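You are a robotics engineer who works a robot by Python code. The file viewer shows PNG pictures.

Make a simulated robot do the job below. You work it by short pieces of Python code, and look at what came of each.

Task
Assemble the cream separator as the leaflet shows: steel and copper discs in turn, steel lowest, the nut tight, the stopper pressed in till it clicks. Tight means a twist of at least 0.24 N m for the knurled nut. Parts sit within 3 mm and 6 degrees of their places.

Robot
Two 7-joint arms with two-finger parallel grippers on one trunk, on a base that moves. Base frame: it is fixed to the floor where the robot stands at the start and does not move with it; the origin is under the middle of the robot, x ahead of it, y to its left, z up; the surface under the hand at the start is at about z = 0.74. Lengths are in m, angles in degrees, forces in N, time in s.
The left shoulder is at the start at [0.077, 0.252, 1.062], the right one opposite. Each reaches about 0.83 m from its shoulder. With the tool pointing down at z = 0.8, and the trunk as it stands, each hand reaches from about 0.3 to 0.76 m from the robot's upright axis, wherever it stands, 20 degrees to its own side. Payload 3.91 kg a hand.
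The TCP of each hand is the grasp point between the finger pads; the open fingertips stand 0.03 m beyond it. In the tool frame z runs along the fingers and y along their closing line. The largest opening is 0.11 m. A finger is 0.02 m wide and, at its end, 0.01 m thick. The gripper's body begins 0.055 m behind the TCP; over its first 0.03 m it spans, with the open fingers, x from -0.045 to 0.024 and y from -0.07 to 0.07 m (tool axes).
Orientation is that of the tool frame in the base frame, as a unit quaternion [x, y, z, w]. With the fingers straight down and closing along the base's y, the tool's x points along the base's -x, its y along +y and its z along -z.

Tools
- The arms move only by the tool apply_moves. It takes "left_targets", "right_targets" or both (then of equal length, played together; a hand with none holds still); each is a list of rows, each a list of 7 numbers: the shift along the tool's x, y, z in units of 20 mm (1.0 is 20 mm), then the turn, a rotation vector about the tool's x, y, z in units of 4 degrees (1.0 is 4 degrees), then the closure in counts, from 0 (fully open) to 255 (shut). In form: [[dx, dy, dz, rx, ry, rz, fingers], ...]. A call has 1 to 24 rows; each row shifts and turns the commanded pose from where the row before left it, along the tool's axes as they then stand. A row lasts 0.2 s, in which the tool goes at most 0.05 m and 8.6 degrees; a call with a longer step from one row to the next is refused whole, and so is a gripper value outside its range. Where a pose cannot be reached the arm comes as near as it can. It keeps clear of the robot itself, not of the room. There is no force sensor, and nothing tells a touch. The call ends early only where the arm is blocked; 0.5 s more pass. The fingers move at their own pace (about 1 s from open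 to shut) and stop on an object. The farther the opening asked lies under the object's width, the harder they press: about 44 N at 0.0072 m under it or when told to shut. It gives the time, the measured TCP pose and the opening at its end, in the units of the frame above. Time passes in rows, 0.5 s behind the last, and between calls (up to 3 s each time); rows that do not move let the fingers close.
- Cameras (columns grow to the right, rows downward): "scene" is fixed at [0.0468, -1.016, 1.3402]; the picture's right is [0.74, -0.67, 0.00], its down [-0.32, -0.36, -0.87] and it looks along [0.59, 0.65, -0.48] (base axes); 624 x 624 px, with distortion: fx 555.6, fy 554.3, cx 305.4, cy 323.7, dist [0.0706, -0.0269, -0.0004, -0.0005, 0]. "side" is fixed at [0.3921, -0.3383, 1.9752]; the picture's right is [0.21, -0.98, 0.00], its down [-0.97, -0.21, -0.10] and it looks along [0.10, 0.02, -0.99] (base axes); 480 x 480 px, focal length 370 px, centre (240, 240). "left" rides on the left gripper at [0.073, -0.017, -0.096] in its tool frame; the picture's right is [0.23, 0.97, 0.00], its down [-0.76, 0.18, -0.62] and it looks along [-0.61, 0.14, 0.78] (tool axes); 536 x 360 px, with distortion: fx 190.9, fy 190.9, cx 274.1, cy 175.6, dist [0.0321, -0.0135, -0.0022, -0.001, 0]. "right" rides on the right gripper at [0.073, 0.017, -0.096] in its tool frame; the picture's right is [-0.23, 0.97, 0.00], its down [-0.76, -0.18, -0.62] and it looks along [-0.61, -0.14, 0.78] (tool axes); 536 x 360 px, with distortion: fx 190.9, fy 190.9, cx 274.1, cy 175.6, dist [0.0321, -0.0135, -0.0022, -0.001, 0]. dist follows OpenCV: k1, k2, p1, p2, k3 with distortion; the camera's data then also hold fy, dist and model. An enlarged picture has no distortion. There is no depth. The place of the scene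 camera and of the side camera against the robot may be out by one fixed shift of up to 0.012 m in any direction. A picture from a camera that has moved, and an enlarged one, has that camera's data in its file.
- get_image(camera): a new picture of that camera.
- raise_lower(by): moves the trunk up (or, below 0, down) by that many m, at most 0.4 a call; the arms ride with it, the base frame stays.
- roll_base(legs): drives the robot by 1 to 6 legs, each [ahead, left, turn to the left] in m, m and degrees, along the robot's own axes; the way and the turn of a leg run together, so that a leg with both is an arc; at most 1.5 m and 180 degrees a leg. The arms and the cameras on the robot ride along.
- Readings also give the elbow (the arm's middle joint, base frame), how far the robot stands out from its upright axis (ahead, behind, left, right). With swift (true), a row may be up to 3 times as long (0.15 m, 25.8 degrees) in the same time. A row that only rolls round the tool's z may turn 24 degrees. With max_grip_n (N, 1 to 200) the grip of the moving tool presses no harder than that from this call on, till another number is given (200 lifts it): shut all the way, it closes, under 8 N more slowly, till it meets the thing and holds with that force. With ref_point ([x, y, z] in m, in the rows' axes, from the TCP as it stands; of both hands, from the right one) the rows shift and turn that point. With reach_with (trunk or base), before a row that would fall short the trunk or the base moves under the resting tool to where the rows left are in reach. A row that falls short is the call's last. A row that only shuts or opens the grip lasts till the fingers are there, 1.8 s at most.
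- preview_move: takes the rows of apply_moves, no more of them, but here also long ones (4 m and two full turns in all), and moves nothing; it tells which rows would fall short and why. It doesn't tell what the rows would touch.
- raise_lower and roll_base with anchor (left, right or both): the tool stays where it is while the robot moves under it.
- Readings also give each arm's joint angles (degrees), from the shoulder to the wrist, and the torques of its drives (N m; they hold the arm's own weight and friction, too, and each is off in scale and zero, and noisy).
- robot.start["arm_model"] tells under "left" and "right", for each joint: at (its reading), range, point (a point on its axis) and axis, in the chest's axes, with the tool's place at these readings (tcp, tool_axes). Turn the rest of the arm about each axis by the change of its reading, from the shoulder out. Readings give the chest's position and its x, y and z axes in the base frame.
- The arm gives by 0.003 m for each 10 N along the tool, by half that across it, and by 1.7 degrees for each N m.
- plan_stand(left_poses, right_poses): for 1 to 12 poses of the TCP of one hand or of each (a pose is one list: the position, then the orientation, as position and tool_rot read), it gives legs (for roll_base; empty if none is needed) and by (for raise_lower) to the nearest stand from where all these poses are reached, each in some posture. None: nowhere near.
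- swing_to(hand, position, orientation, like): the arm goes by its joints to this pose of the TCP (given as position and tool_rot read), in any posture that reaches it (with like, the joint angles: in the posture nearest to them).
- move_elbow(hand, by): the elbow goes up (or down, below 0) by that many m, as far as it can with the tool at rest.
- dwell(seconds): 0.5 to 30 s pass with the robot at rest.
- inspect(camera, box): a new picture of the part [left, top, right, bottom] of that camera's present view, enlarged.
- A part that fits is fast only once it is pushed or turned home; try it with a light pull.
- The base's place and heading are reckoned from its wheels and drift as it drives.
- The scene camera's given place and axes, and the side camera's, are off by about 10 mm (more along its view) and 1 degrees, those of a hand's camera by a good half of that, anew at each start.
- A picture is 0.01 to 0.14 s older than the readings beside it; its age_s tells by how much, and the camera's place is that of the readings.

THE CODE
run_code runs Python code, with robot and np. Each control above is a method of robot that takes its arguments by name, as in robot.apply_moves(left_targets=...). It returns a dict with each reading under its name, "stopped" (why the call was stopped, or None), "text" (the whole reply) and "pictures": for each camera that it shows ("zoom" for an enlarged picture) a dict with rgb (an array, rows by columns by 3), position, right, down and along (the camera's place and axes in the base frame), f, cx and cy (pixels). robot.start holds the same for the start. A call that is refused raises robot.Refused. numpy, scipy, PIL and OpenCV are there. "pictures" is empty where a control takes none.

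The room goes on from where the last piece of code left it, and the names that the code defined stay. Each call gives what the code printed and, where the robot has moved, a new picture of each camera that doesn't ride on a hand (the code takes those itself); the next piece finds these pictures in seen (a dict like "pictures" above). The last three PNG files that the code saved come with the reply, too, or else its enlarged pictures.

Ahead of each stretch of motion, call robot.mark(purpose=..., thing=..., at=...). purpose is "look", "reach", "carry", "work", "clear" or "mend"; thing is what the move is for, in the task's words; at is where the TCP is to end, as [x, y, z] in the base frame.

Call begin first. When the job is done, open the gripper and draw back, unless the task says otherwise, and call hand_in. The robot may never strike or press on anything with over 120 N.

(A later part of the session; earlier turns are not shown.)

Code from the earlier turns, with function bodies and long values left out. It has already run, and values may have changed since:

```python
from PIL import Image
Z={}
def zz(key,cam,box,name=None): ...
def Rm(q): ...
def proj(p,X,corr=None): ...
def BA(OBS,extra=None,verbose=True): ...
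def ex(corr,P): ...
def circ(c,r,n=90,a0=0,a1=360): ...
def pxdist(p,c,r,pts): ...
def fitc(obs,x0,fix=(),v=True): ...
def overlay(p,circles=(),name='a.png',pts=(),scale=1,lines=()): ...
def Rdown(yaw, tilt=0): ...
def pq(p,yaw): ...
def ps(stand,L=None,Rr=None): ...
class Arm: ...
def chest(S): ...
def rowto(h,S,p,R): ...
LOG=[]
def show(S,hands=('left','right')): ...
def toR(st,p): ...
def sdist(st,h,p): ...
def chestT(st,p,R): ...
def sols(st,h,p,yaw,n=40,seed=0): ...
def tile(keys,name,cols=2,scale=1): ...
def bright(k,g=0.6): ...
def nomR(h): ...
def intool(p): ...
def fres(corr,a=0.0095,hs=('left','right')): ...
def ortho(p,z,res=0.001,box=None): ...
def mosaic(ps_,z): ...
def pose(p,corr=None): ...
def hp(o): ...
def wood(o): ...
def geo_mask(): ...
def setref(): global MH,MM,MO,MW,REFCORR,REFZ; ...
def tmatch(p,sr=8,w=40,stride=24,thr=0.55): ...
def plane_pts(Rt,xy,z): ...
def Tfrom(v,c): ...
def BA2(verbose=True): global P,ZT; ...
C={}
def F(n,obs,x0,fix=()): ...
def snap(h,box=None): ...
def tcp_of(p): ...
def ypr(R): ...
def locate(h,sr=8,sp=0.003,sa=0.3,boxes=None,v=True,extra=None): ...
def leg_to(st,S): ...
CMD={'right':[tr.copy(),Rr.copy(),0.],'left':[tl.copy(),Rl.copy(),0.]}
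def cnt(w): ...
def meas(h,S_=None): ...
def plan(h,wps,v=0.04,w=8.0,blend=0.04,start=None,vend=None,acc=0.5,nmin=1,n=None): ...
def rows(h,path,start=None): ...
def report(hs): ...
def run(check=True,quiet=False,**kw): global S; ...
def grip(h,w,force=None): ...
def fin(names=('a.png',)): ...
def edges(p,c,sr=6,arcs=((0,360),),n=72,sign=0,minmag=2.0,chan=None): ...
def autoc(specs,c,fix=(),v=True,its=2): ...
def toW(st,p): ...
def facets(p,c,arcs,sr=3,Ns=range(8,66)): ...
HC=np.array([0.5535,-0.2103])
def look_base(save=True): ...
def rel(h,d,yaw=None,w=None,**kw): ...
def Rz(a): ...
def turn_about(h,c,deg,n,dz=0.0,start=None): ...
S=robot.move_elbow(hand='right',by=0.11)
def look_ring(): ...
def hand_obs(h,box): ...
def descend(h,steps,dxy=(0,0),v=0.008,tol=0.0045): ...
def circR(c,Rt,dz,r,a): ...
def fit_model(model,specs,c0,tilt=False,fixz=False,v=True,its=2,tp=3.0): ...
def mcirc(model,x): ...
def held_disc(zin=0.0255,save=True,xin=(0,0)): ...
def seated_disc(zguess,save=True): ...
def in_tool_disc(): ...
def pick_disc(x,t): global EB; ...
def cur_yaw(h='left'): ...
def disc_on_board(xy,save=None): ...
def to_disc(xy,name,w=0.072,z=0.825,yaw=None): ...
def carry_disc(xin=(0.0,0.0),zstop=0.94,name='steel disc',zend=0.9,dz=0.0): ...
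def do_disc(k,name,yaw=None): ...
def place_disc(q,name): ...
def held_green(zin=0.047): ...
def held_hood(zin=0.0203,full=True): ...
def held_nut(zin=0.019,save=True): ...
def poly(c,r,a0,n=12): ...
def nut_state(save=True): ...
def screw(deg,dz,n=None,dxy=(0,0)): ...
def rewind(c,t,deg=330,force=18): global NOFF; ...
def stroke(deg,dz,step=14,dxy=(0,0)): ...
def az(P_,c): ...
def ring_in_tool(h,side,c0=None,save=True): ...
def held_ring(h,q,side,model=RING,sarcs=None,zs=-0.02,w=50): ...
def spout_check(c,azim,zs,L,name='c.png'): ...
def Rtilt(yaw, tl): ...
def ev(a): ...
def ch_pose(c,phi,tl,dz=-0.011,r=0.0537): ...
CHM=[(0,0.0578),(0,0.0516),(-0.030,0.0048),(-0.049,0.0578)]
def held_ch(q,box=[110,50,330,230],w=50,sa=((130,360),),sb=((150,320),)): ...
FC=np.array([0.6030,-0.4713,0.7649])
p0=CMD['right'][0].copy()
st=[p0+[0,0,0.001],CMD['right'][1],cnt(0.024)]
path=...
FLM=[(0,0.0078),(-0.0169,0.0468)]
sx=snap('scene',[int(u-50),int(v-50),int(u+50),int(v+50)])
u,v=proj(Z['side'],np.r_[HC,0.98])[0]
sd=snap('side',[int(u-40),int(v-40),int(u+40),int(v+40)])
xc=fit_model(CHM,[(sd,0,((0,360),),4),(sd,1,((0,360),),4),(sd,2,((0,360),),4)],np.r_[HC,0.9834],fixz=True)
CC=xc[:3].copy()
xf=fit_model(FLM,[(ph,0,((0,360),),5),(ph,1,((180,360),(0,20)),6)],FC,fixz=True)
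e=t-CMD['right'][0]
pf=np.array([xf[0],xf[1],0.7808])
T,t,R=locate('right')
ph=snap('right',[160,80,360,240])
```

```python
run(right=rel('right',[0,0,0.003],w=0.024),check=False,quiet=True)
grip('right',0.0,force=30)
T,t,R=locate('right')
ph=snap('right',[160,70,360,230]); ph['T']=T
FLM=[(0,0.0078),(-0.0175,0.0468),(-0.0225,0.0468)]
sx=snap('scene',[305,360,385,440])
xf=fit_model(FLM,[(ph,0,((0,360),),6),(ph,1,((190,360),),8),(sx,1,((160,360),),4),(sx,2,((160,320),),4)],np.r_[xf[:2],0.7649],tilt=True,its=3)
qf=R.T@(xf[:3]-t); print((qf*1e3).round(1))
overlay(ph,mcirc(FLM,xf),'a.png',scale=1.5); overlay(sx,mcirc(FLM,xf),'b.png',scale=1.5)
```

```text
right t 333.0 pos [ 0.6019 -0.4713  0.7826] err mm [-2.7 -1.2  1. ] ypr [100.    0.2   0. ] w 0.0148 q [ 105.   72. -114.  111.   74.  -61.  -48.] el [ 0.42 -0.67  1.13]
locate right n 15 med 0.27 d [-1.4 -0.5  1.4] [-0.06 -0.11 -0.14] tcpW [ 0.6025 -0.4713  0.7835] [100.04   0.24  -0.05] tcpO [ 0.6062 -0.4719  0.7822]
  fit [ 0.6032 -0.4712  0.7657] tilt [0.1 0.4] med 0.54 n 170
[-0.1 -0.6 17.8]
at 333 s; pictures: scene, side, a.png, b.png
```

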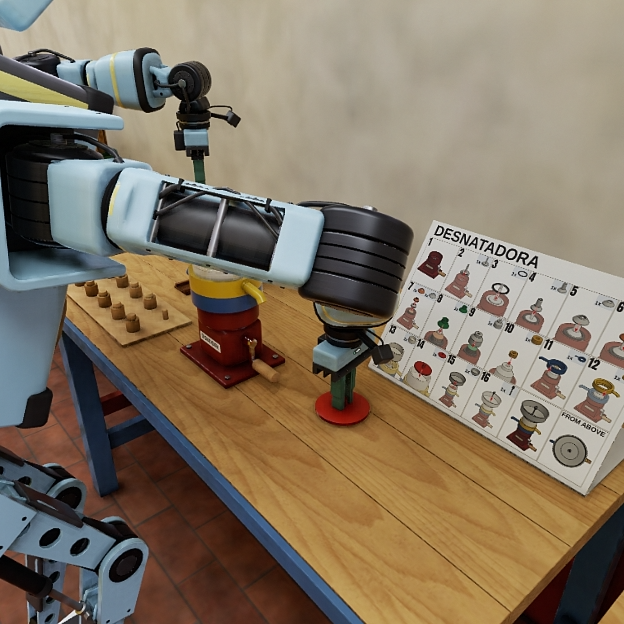

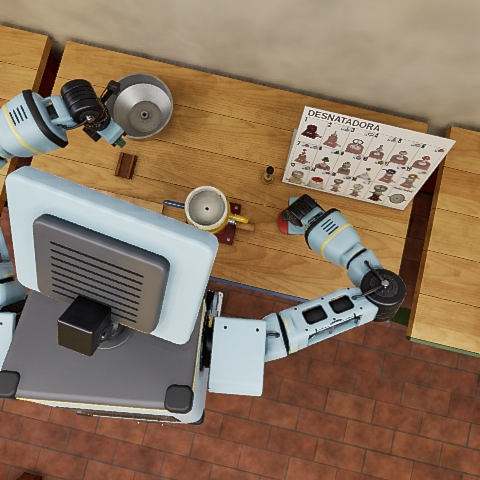

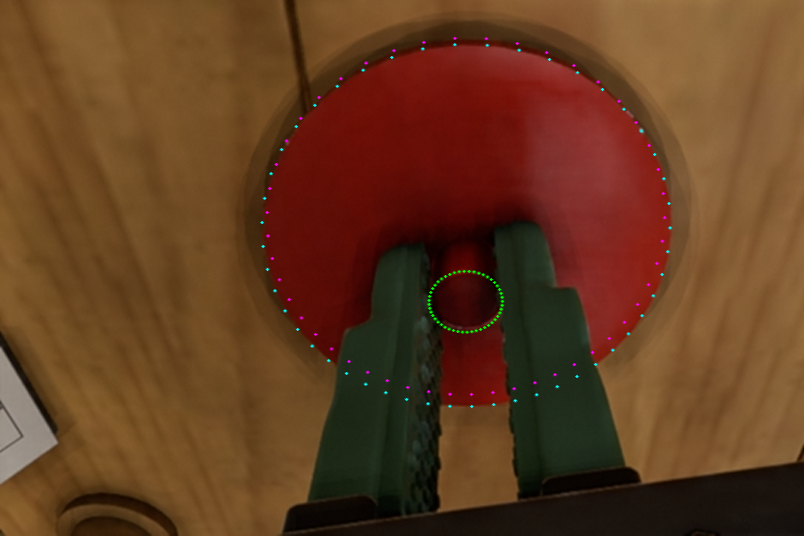

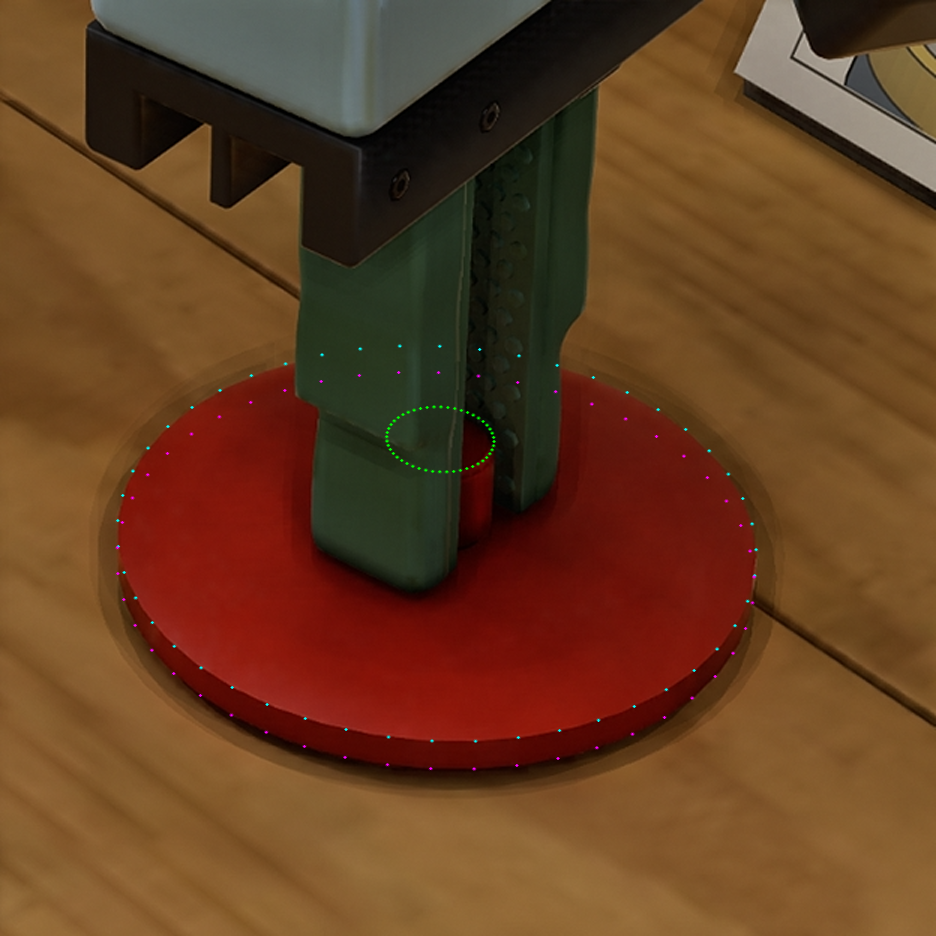

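```python
p0=CMD['right'][0].copy(); e2=np.array([-0.0012,-0.0015,0.0015]); R2=Rdown(100)
p2=np.r_[CC[:2],1.036]-np.r_[(R2@qf)[:2],0]-e2
path=plan('right',[(p0+[0,0,0.17],None,None),(np.array([0.58,-0.36,1.055]),None,None),(p2+[0,0,0.018],None,None),(p2,R2,None)],v=0.042,blend=[0.08,0.07,0.03])
print(np.round([p[0] for p in path],3))
robot.mark(purpose='carry',thing='float',at=[p2[0],p2[1],0.9967])
run(right=path)
def held_fl(scene=True):
    T,t,R=locate('right'); ph=snap('right',[140,50,380,240]); ph['T']=T; c0=t+R@qf
    u,v=proj(Z['scene'],np.r_[CC[:2],0.98])[0]; sx=snap('scene',[int(u-50),int(v-50),int(u+50),int(v+50)])
    sp=[(ph,0,((0,360),),6),(ph,1,((190,360),),6)]+([(sx,1,((160,360),),4),(sx,2,((160,320),),4)] if scene else [])
    x=fit_model(FLM,sp,c0,tilt=True,its=3)
    overlay(ph,mcirc(FLM,x)+[[*CC,0.0516],[*CC,0.0578]],'a.png',scale=1.5); overlay(sx,mcirc(FLM,x)+[[*CC,0.0516],[*CC,0.0578]],'b.png',scale=1.5)
    print('  in tool',(R.T@(x[:3]-t)*1e3).round(1),'off mm',((x[:2]-CC[:2])*1e3).round(2),'knob top',x[2].round(4),'err',((t-CMD['right'][0])*1e3).round(1))
    return x,t,R
xf,t,R=held_fl()
```

```text
[[ 0.605 -0.47   0.793]
 [ 0.605 -0.47   0.824]
 [ 0.605 -0.47   0.866]
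 [ 0.604 -0.467  0.907]
 [ 0.601 -0.455  0.947]
 [ 0.597 -0.434  0.982]
 [ 0.59  -0.406  1.012]
 [ 0.583 -0.373  1.035]
 [ 0.576 -0.335  1.049]
 [ 0.568 -0.294  1.054]
 [ 0.561 -0.254  1.053]
 [ 0.556 -0.223  1.052]
 [ 0.553 -0.21   1.041]
 [ 0.553 -0.21   1.034]]
right t 336.3 pos [ 0.5499 -0.2101  1.035 ] err mm [-3.5 -0.3  0.5] ypr [100.    0.2   0. ] w 0.0148 q [129.  38. -94. 125. 102. -87.  -6.] el [ 0.54 -0.52  1.24]
locate right n 101 med 0.16 d [-0.1 -1.7 -0. ] [-0.03 -0.07 -0.03] tcpW [ 0.5513 -0.2116  1.0363] [100.09   0.12   0.03] tcpO [ 0.5539 -0.2111  1.0364]
  fit [ 0.5514 -0.2123  1.019 ] tilt [-0.2  0.2] med 0.67 n 168
  in tool [ 0.6  0.1 17.3] off mm [-1.43 -1.12] knob top 1.019 err [-2.1 -1.8  1.8]
at 336 s; pictures: scene, side, a.png, b.png
```

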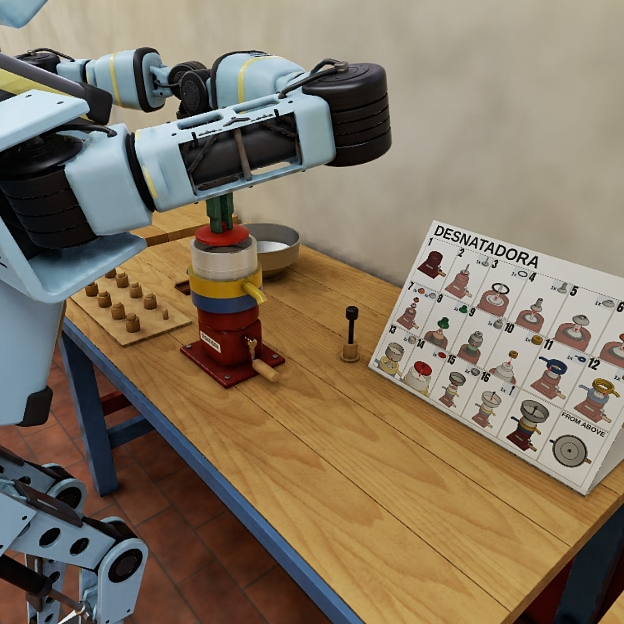

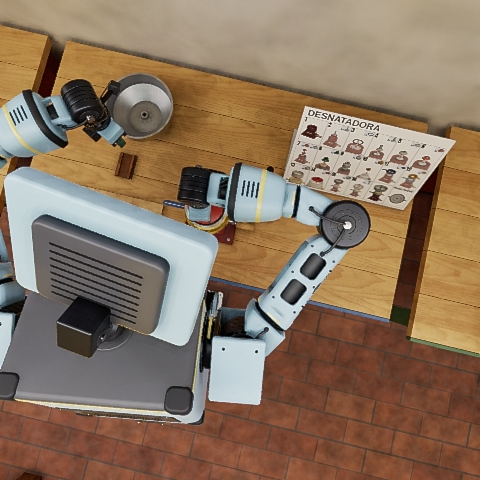

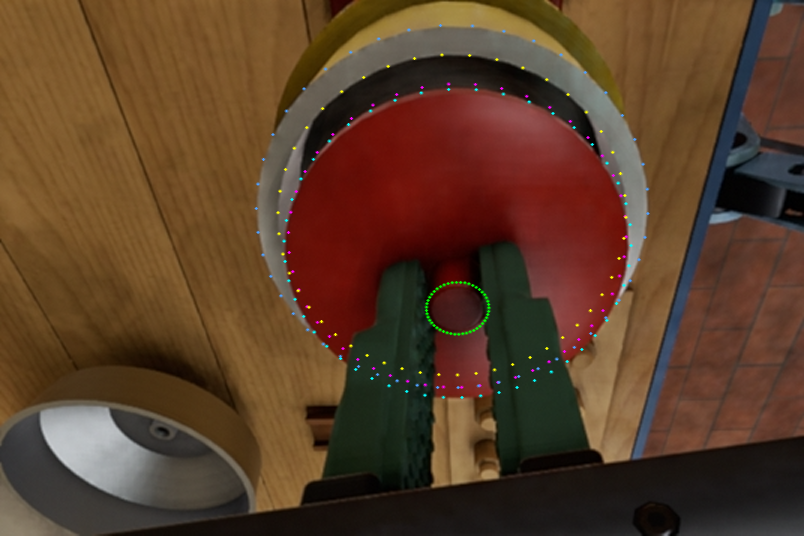

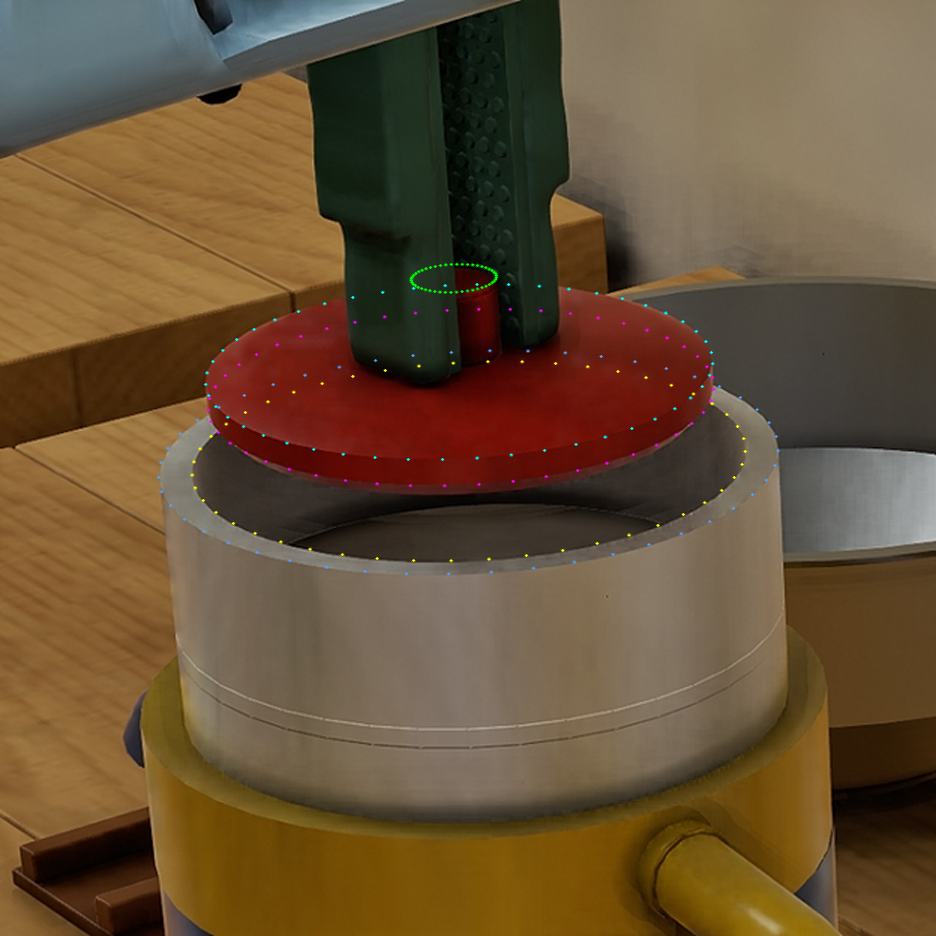

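```python
AX=(HC+CC[:2])/2; d=AX-xf[:2]
run(right=rel('right',[d[0]*0.7,d[1]*0.7,0.982-xf[2]],v=0.015))
xf,t,R=held_fl(scene=False); print((xf[:2]-AX)*1e3, (t[:2]-AX)*1e3)
```

```text
right t 337.7 pos [ 0.5517 -0.2091  0.998 ] err mm [-3.  -0.4  0.5] ypr [100.    0.2   0. ] w 0.0148 q [125.  38. -97. 126.  96. -85.  -6.] el [ 0.55 -0.52  1.21]
locate right n 82 med 0.18 d [ 0.3 -1.1  1.3] [-0.08 -0.1   0.02] tcpW [ 0.5528 -0.2107  0.9994] [100.11   0.14   0.  ] tcpO [ 0.555  -0.2106  0.9982]
  fit [ 0.5536 -0.2115  0.9821] tilt [-1.8 -0.9] med 0.52 n 88
  in tool [ 0.9 -0.6 17.3] off mm [ 0.8  -0.32] knob top 0.9821 err [-1.8 -1.9  1.9]
[ 0.4656 -0.7466] [-0.3329  0.0446]
at 338 s; pictures: scene, side, a.png, b.png
```

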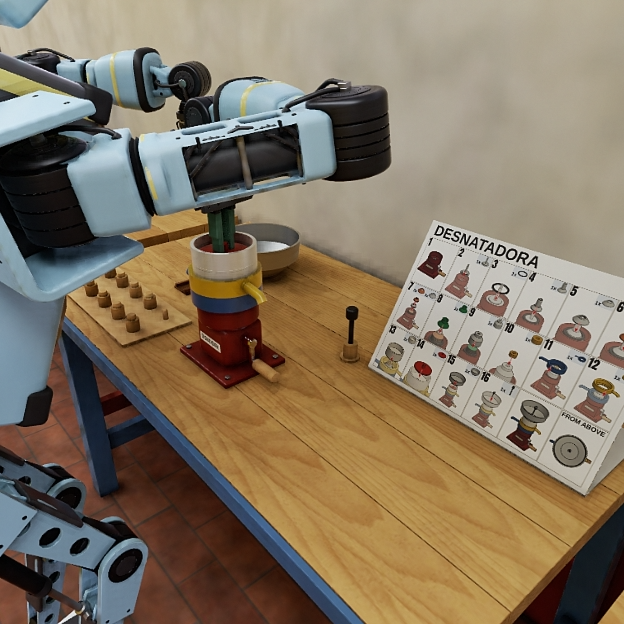

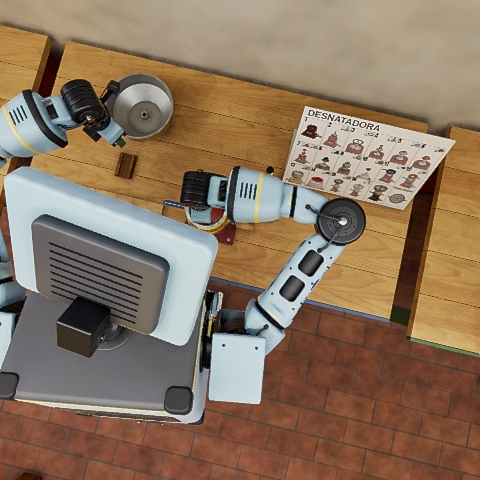

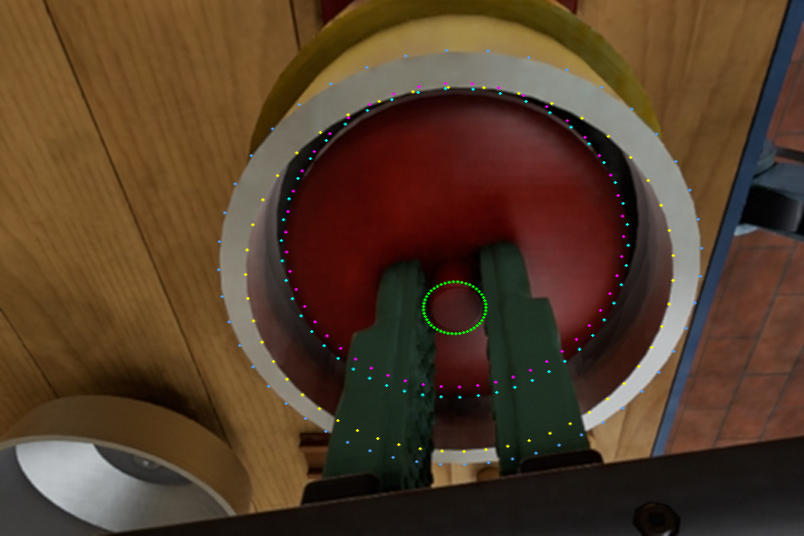

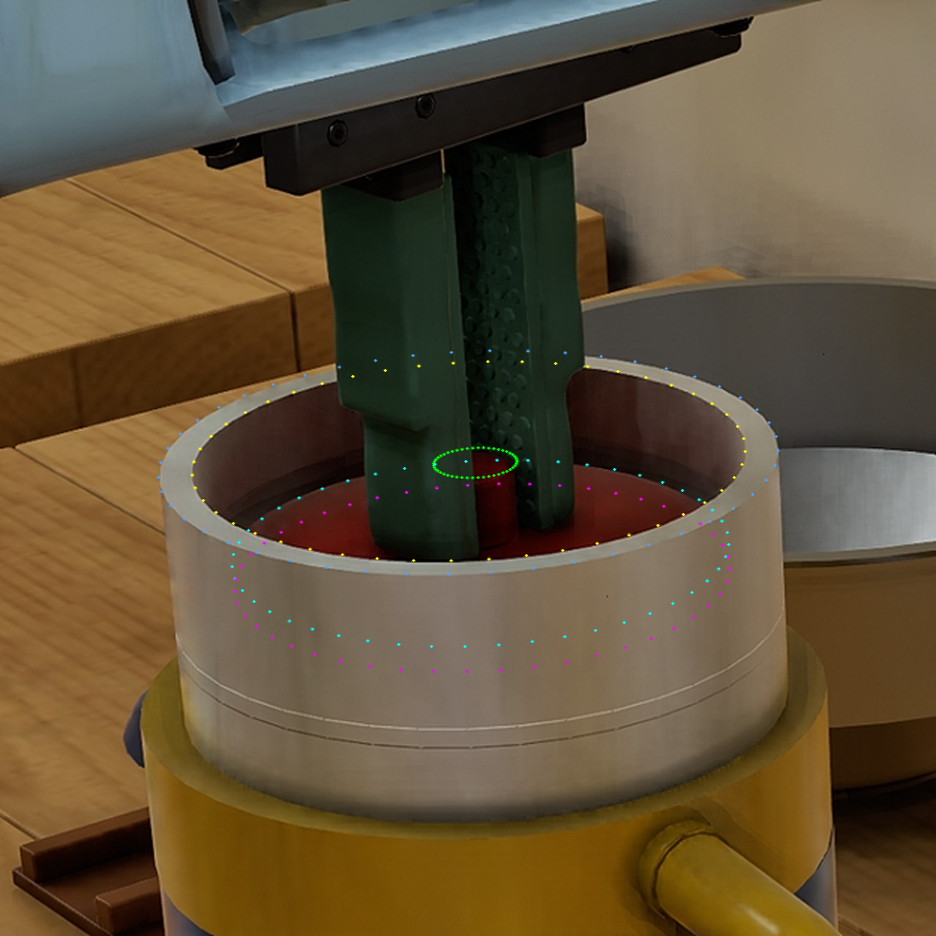

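```python
run(right=rel('right',[0,0,-0.0033],v=0.005))
print(S['right_joint torques'])
robot.mark(purpose='clear',thing='float',at=[0.72,-0.39,1.08])
grip('right',0.03)
T,t,R=locate('right'); ph=snap('right',[140,50,380,240]); ph['T']=T
overlay(ph,mcirc(FLM,np.r_[AX,0.9786])+[[*CC,0.0516],[*CC,0.0578]],'a.png',scale=1.5)
print([k for k in Z], {k:np.round(v,4) for k,v in C.items()})
pl=snap('left'); Image.fromarray(pl['rgb']).resize((1072,720)).save('b.png')
zz('tks','side',[95,62,185,152],'c.png')
```

```text
right t 338.4 pos [ 0.5518 -0.2106  0.994 ] err mm [-2.9 -1.9 -0.2] ypr [100.    0.2   0.1] w 0.0148 q [124.  38. -97. 126.  96. -84.  -6.] el [ 0.55 -0.52  1.21]
[13.27, 0.76, 6.35, -1.21, 0.13, -0.08, 0.07]
right t 339.0 pos [ 0.5515 -0.2107  0.9938] err mm [-3.2 -2.  -0.4] ypr [100.    0.2   0. ] w 0.0294 q [124.  38. -97. 126.  96. -85.  -6.] el [ 0.55 -0.52  1.21]
locate right n 76 med 0.17 d [-0.7 -1.6  2.3] [-0.08 -0.06 -0.  ] tcpW [ 0.5527 -0.2108  0.9963] [100.12   0.11   0.01] tcpO [ 0.5559 -0.2103  0.9941]
['L1', 'L2', 'R1', 'S1', 'S2', 'S3', 'S4', 'S5', 'T1', 'T2', 'T3', 'T4', 'T5', 'T6', 'T7', 'R2', 'R3', 'L3', 'S6', 'S7', 'S8', 'Tb', 'Sb', 'scene', 'side', 'Lf1', 'Lf2', 'Rf1', 'Rf2', 'Sf', 'L20', 'R20', 'L21', 'L22', 'L23', 'R21', 'R22', 'R23', 'S9', 'Ln', 'S10', 'cur', 'x', 'gb', 'rg', 'base0', 'di', 'dv1', 'dv2', 'd1', 'd1s', 'g', 'stack', 'h', 'n', 'p', 'sx', 'bl', 'y', 'nut', 'chs', 'chd', 'chh', 'chs2', 'f1'] {'ho': array([ 0.5535, -0.2103,  0.8744,  0.0576]), 'hi': array([ 0.5535, -0.2103,  0.8744,  0.0516]), 'collar': array([ 0.5532, -0.2106,  0.8444,  0.0178]), 'bo': array([ 0.9126, -0.3277,  0.7595,  0.0397]), 'bi': array([ 0.9123, -0.3274,  0.7629,  0.0284]), 'ro': array([0.6684, 0.116 , 0.7579, 0.0383]), 'ri': array([0.6683, 0.1159, 0.758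 , 0.0302]), 'd_r': array([0.4526, 0.005 , 0.7621, 0.0287]), 'd_t': array([0.4524, 0.0052, 0.7767, 0.0159]), 'd_h': array([0.4523, 0.0053, 0.7766, 0.0113]), 'di_r': array([0.5267, 0.0033, 0.751 , 0.0258]), 'di_i': array([0.5279, 0.0053, 0.7991, 0.0076]), 'di_c': array([0.5267, 0.0033, 0.7644, 0.0149]), 'h_t': array([ 0.423 , -0.5833,  0.8008,  0.022 ]), 'h_n': array([ 0.423 , -0.5833,  0.7891,  0.022 ]), 'h_s': array([ 0.423 , -0.5833,  0.772 ,  0.0367]), 'h_b': array([ 0.423 , -0.5833,  0.7401,  0.0367]), 'g_t': array([0.5302, 0.2183, 0.7907, 0.0162]), 'g_r': array([0.5314, 0.2227, 0.7586, 0.0293]), 'nu': array([ 0.7707, -0.1997,  0.754 ,  0.0168]), 'nu_b': array([ 0.7707, -0.1997,  0.7407,  0.0168]), 'ch': array([ 0.8917, -0.1703,  0.7961,  0.0578]), 'ch_i': array([ 0.8915, -0.1702,  0.7962,  0.0516]), 'ch_b': array([ 0.8917, -0.1703,  0.7471,  0.0578]), 'fl': array([ 0.6032, -0.4714,  0.748 ,  0.0468]), 'ye': array([ 0.5694, -0.7101,  0.7765,  0.066 ]), 'ye_i': array([ 0.5687, -0.7101,  0.7768,  0.0514]), 'ye_b': array([ 0.5694, -0.7101,  0.7477,  0.066 ]), 'tk': array([0.8493, 0.0906, 0.8343, 0.1092]), 'tk_f': array([0.8505, 0.0916, 0.7489, 0.0552])}
tks (480, 480, 3) 1971.9 773.3 949.3
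at 339 s; pictures: scene, side, a.png, b.png, c.png
```

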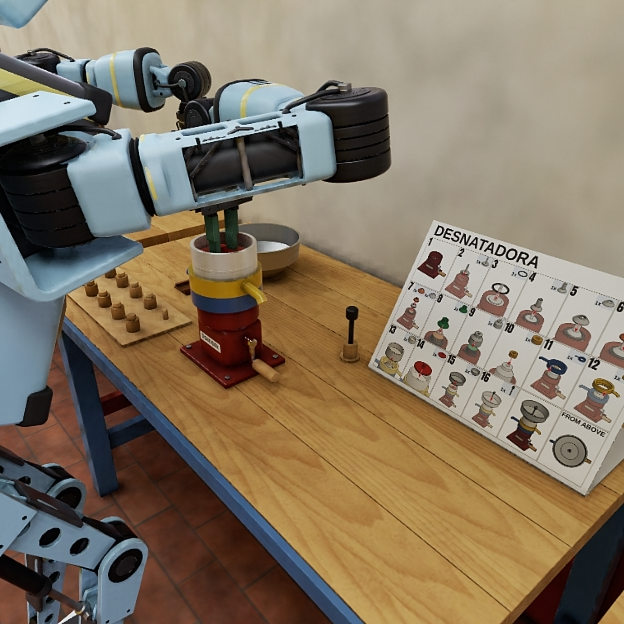

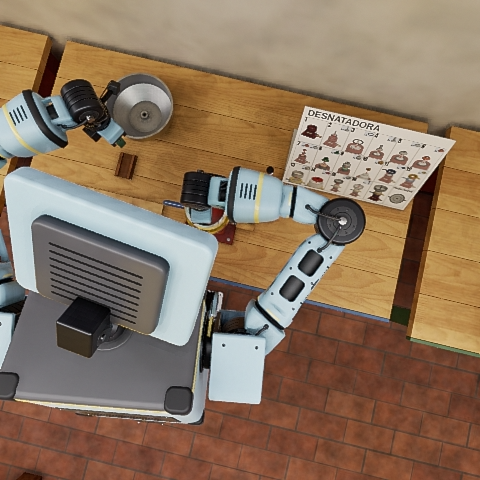

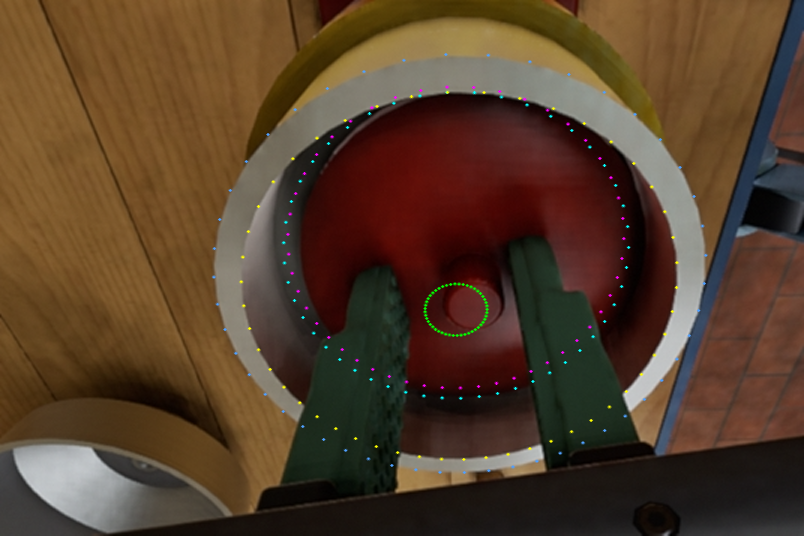

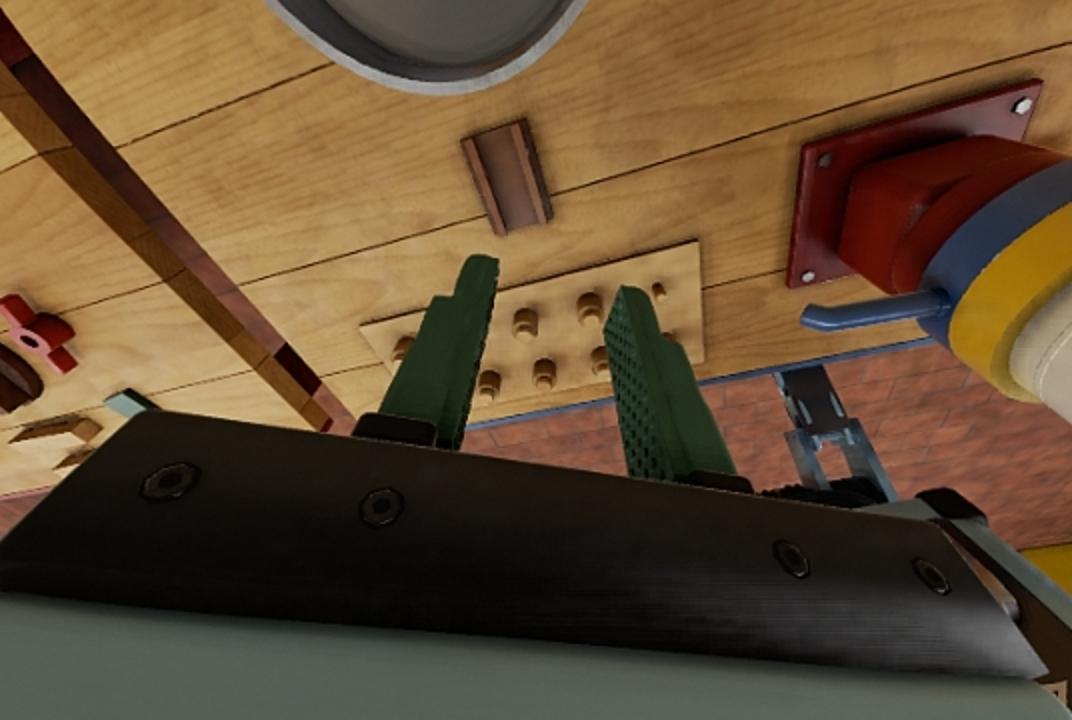

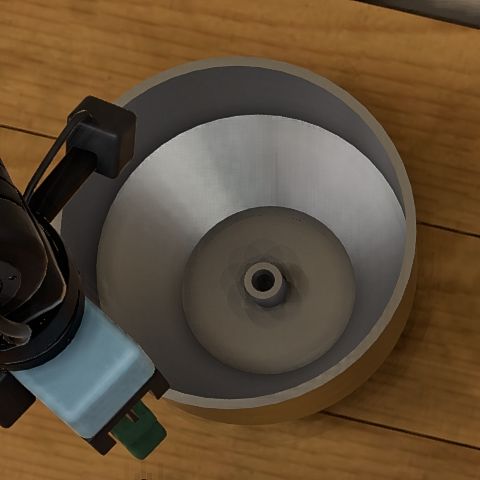

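```python
ph=bright(snap('right',[200,70,350,200]),0.7); ph['T']=T
u,v=proj(Z['scene'],np.r_[CC[:2],0.975])[0]; sx=bright(snap('scene',[int(u-35),int(v-35),int(u+35),int(v+35)]),0.7)
c0=np.r_[AX,0.9786]+R[:,1]*0.0043
x=fit_model(FLM,[(ph,0,((0,360),),6),(ph,1,((300,360),(0,20)),6)],c0,tilt=False,its=3,fixz=True)
print((x[:2]-AX)*1e3, (R.T@(x[:3]-t))*1e3)
overlay(ph,mcirc(FLM,x),'a.png',scale=2); overlay(sx,mcirc(FLM,x),'b.png',scale=1.6,pts=[t+R@np.array([sx_*0.01,sy*0.0147,0.03]) for sx_ in(1,-1) for sy in (1,-1)])
u,v=proj(Z['side'],np.r_[HC,0.98])[0]; sd=snap('side',[int(u-40),int(v-40),int(u+40),int(v+40)]); overlay(sd,mcirc(FLM,x)+[[*CC,0.0516]],'c.png',scale=1.5)
```

```text
fit [ 0.5487 -0.2119  0.9786] tilt [-0.  0.] med 0.62 n 79
[-4.486  -1.2059] [ 0.395   4.1777 17.7059]
at 339 s; pictures: a.png, b.png, c.png
```

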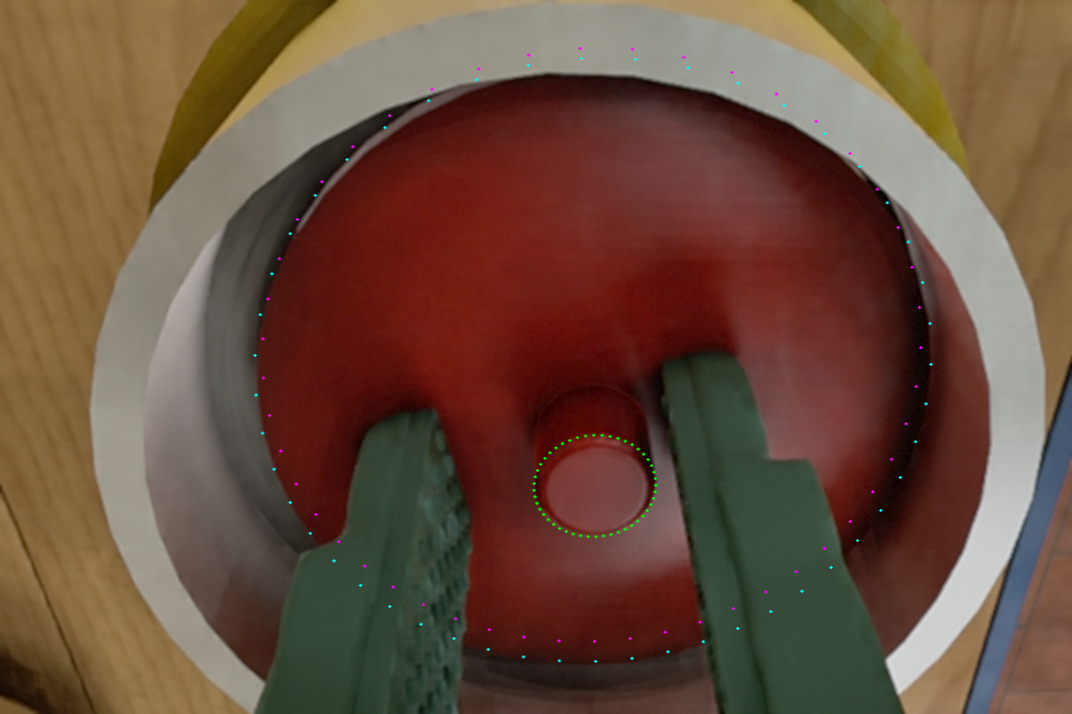

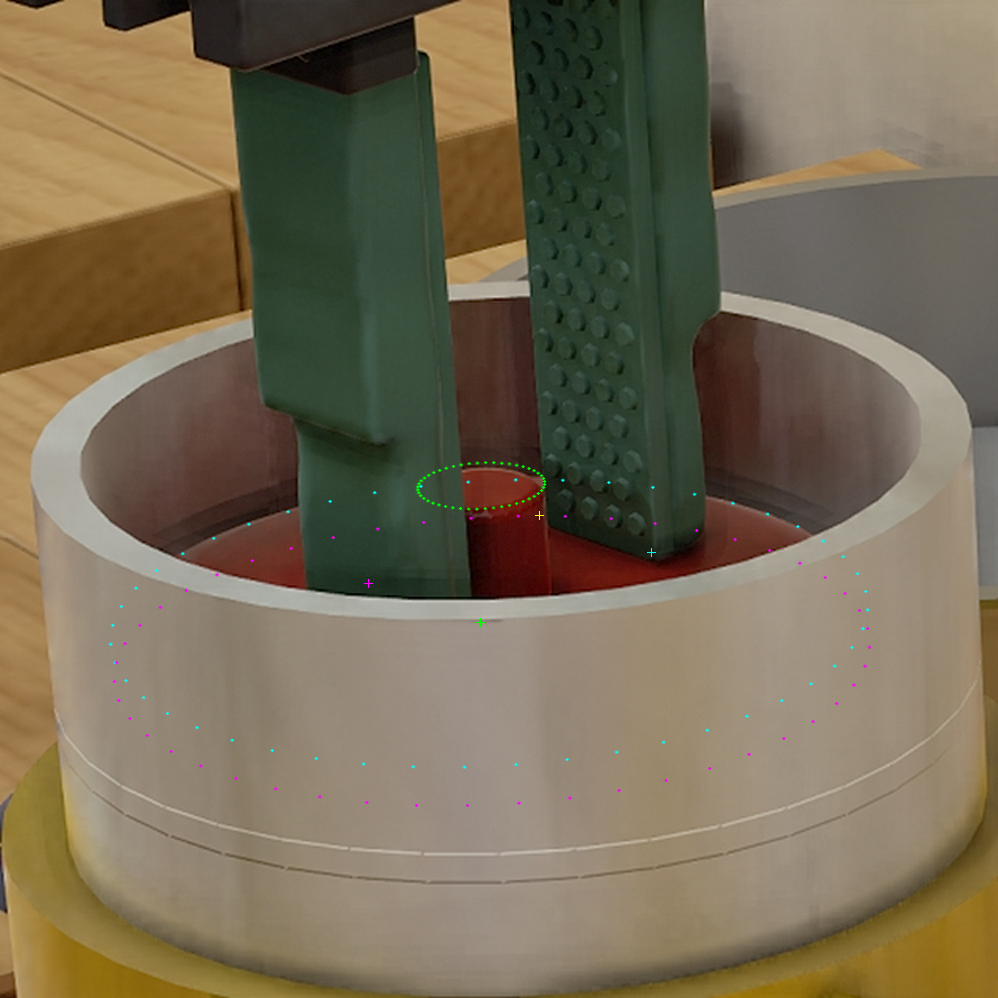

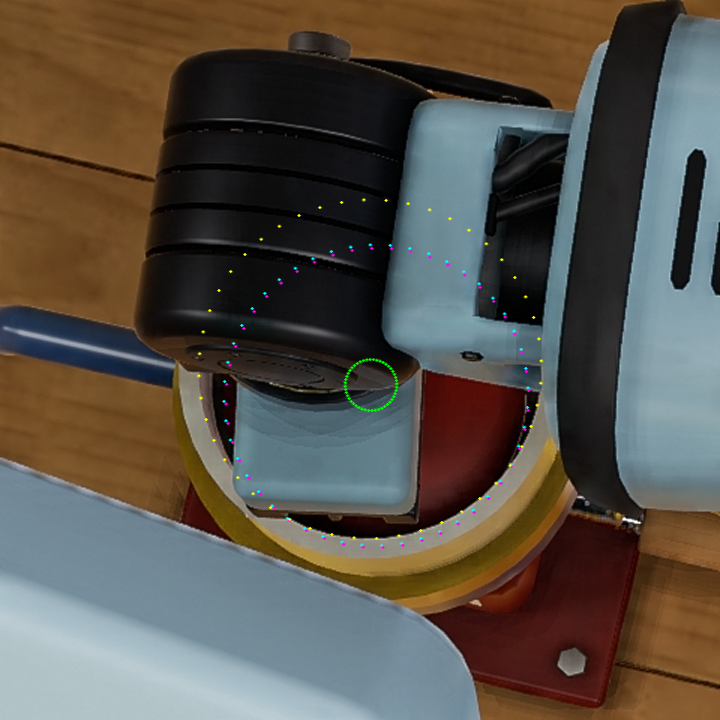

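```python
robot.mark(purpose='mend',thing='float',at=[AX[0],AX[1],1.0])
run(right=rel('right',[0.0005,0,0.004],v=0.005),quiet=True)
p_,R_,_=CMD['right']
run(right=[(p_,R_,cnt(w)) for w in (0.024,0.02,0.0165)],check=False)
T,t,R=locate('right')
ph=bright(snap('right',[200,70,350,200]),0.7); ph['T']=T
x=fit_model(FLM,[(ph,0,((0,360),),6),(ph,1,((300,360),(0,20)),6)],np.r_[t[:2],0.9786],tilt=False,its=3,fixz=True)
print((x[:2]-AX)*1e3, (R.T@(x[:3]-t))*1e3)
overlay(ph,mcirc(FLM,x),'a.png',scale=2)
```

```text
right t 340.8 pos [ 0.5524 -0.2084  0.9991] err mm [-2.8  0.3  0.9] ypr [100.    0.2   0. ] w 0.0166 q [125.  38. -97. 125.  96. -85.  -6.] el [ 0.55 -0.52  1.21]
locate right n 78 med 0.16 d [-0.7 -0.9  1.3] [ 0.02 -0.1   0.01] tcpW [ 0.5537 -0.2101  0.9997] [100.1    0.16  -0.01] tcpO [ 0.5569 -0.2104  0.9984]
  fit [ 0.5544 -0.2113  0.9786] tilt [-0.  0.] med 0.83 n 72
[ 1.2377 -0.6257] [ 1.3629 -0.4155 21.114 ]
at 341 s; pictures: scene, side, a.png
```

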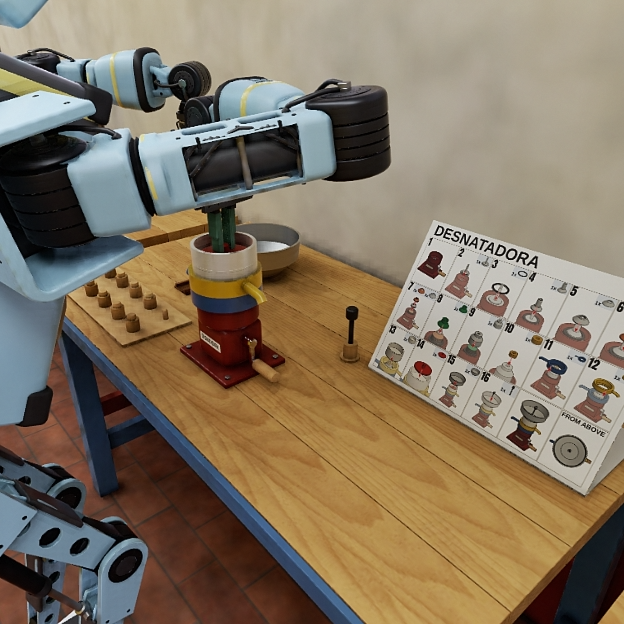

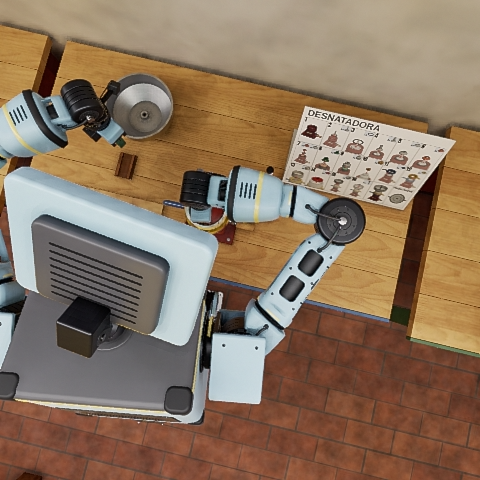

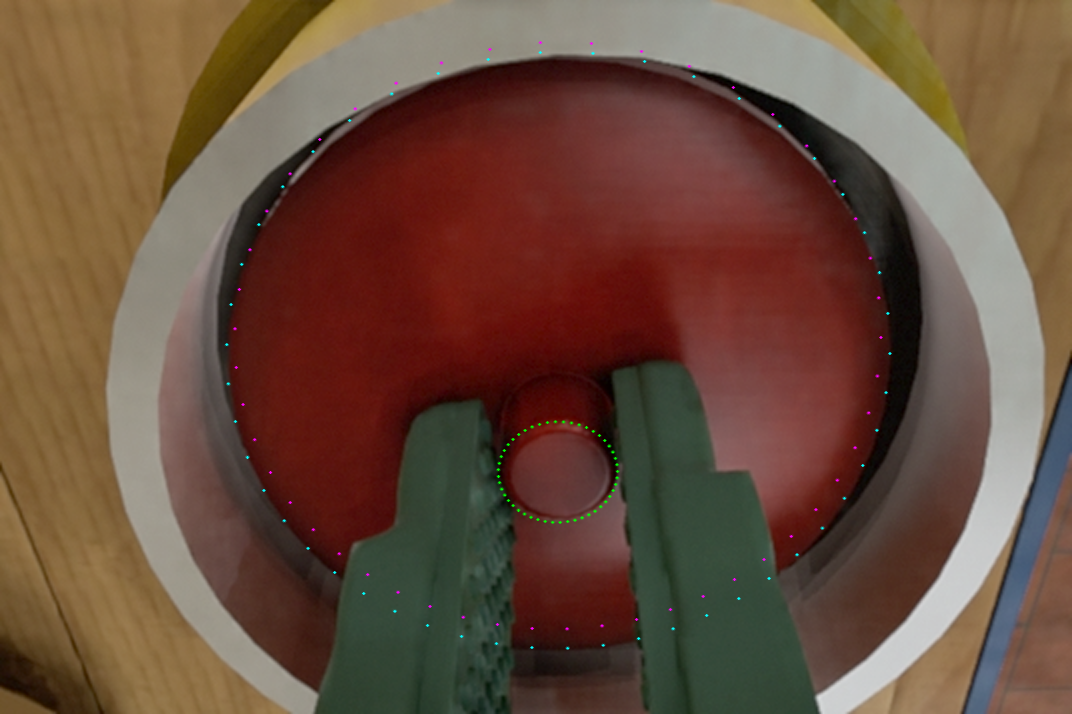

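```python
sx=bright(snap('scene',[210,205,310,305]),0.7); Z['tkc']=sx
sd=snap('side',[100,68,180,148]); Z['tks']=sd
TK=np.array([0.8493,0.0906,0.8343])
c1=autoc([(sx,dict(sr=4,arcs=((270,400),))),(sd,dict(sr=4,arcs=((170,400),)))],[*TK,0.1092])
c2=autoc([(sx,dict(sr=3,arcs=((300,400),))),(sd,dict(sr=3,arcs=((170,400),)))],[*TK,0.104])
overlay(sx,[c1,c2,[*TK[:2],0.785,0.103],[*TK[:2],0.785,0.098],[*TK[:2],0.747,0.058]],'a.png',scale=1.6)
overlay(sd,[c1,c2,[*TK[:2],0.785,0.103],[*TK[:2],0.785,0.098],[*TK[:2],0.749,0.055]],'b.png',scale=2)
for k in ['S1','S2','S3','S4','S5','S6','S7','S8','S9','S10','Sf','Sb']:
    p=Z[k]; print(k,p['cam'],proj(p,TK)[0].round(),p['rgb'].shape,round(p['f']))
```

```text
[0.8487 0.0902 0.8349 0.1093] rms 0.14
[0.8487 0.0903 0.8349 0.1033] rms 0.24
S1 scene [788.  46.] (624, 624, 3) 2170
S2 scene [ 424. -110.] (624, 624, 3) 2663
S3 scene [-101.  -62.] (624, 624, 3) 2665
S4 scene [ -30. -295.] (624, 624, 3) 1456
S5 scene [304. 209.] (624, 624, 3) 3156
S6 scene [1166. -307.] (624, 624, 3) 4405
S7 scene [  -95. -1774.] (624, 624, 3) 4640
S8 scene [863. 129.] (624, 624, 3) 3057
S9 scene [-900. -250.] (624, 624, 3) 4952
S10 scene [ 745. -634.] (624, 624, 3) 7725
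Sf scene [948. 757.] (624, 624, 3) 3368
Sb scene [466. -79.] (624, 624, 3) 1021
at 341 s; pictures: a.png, b.png
```

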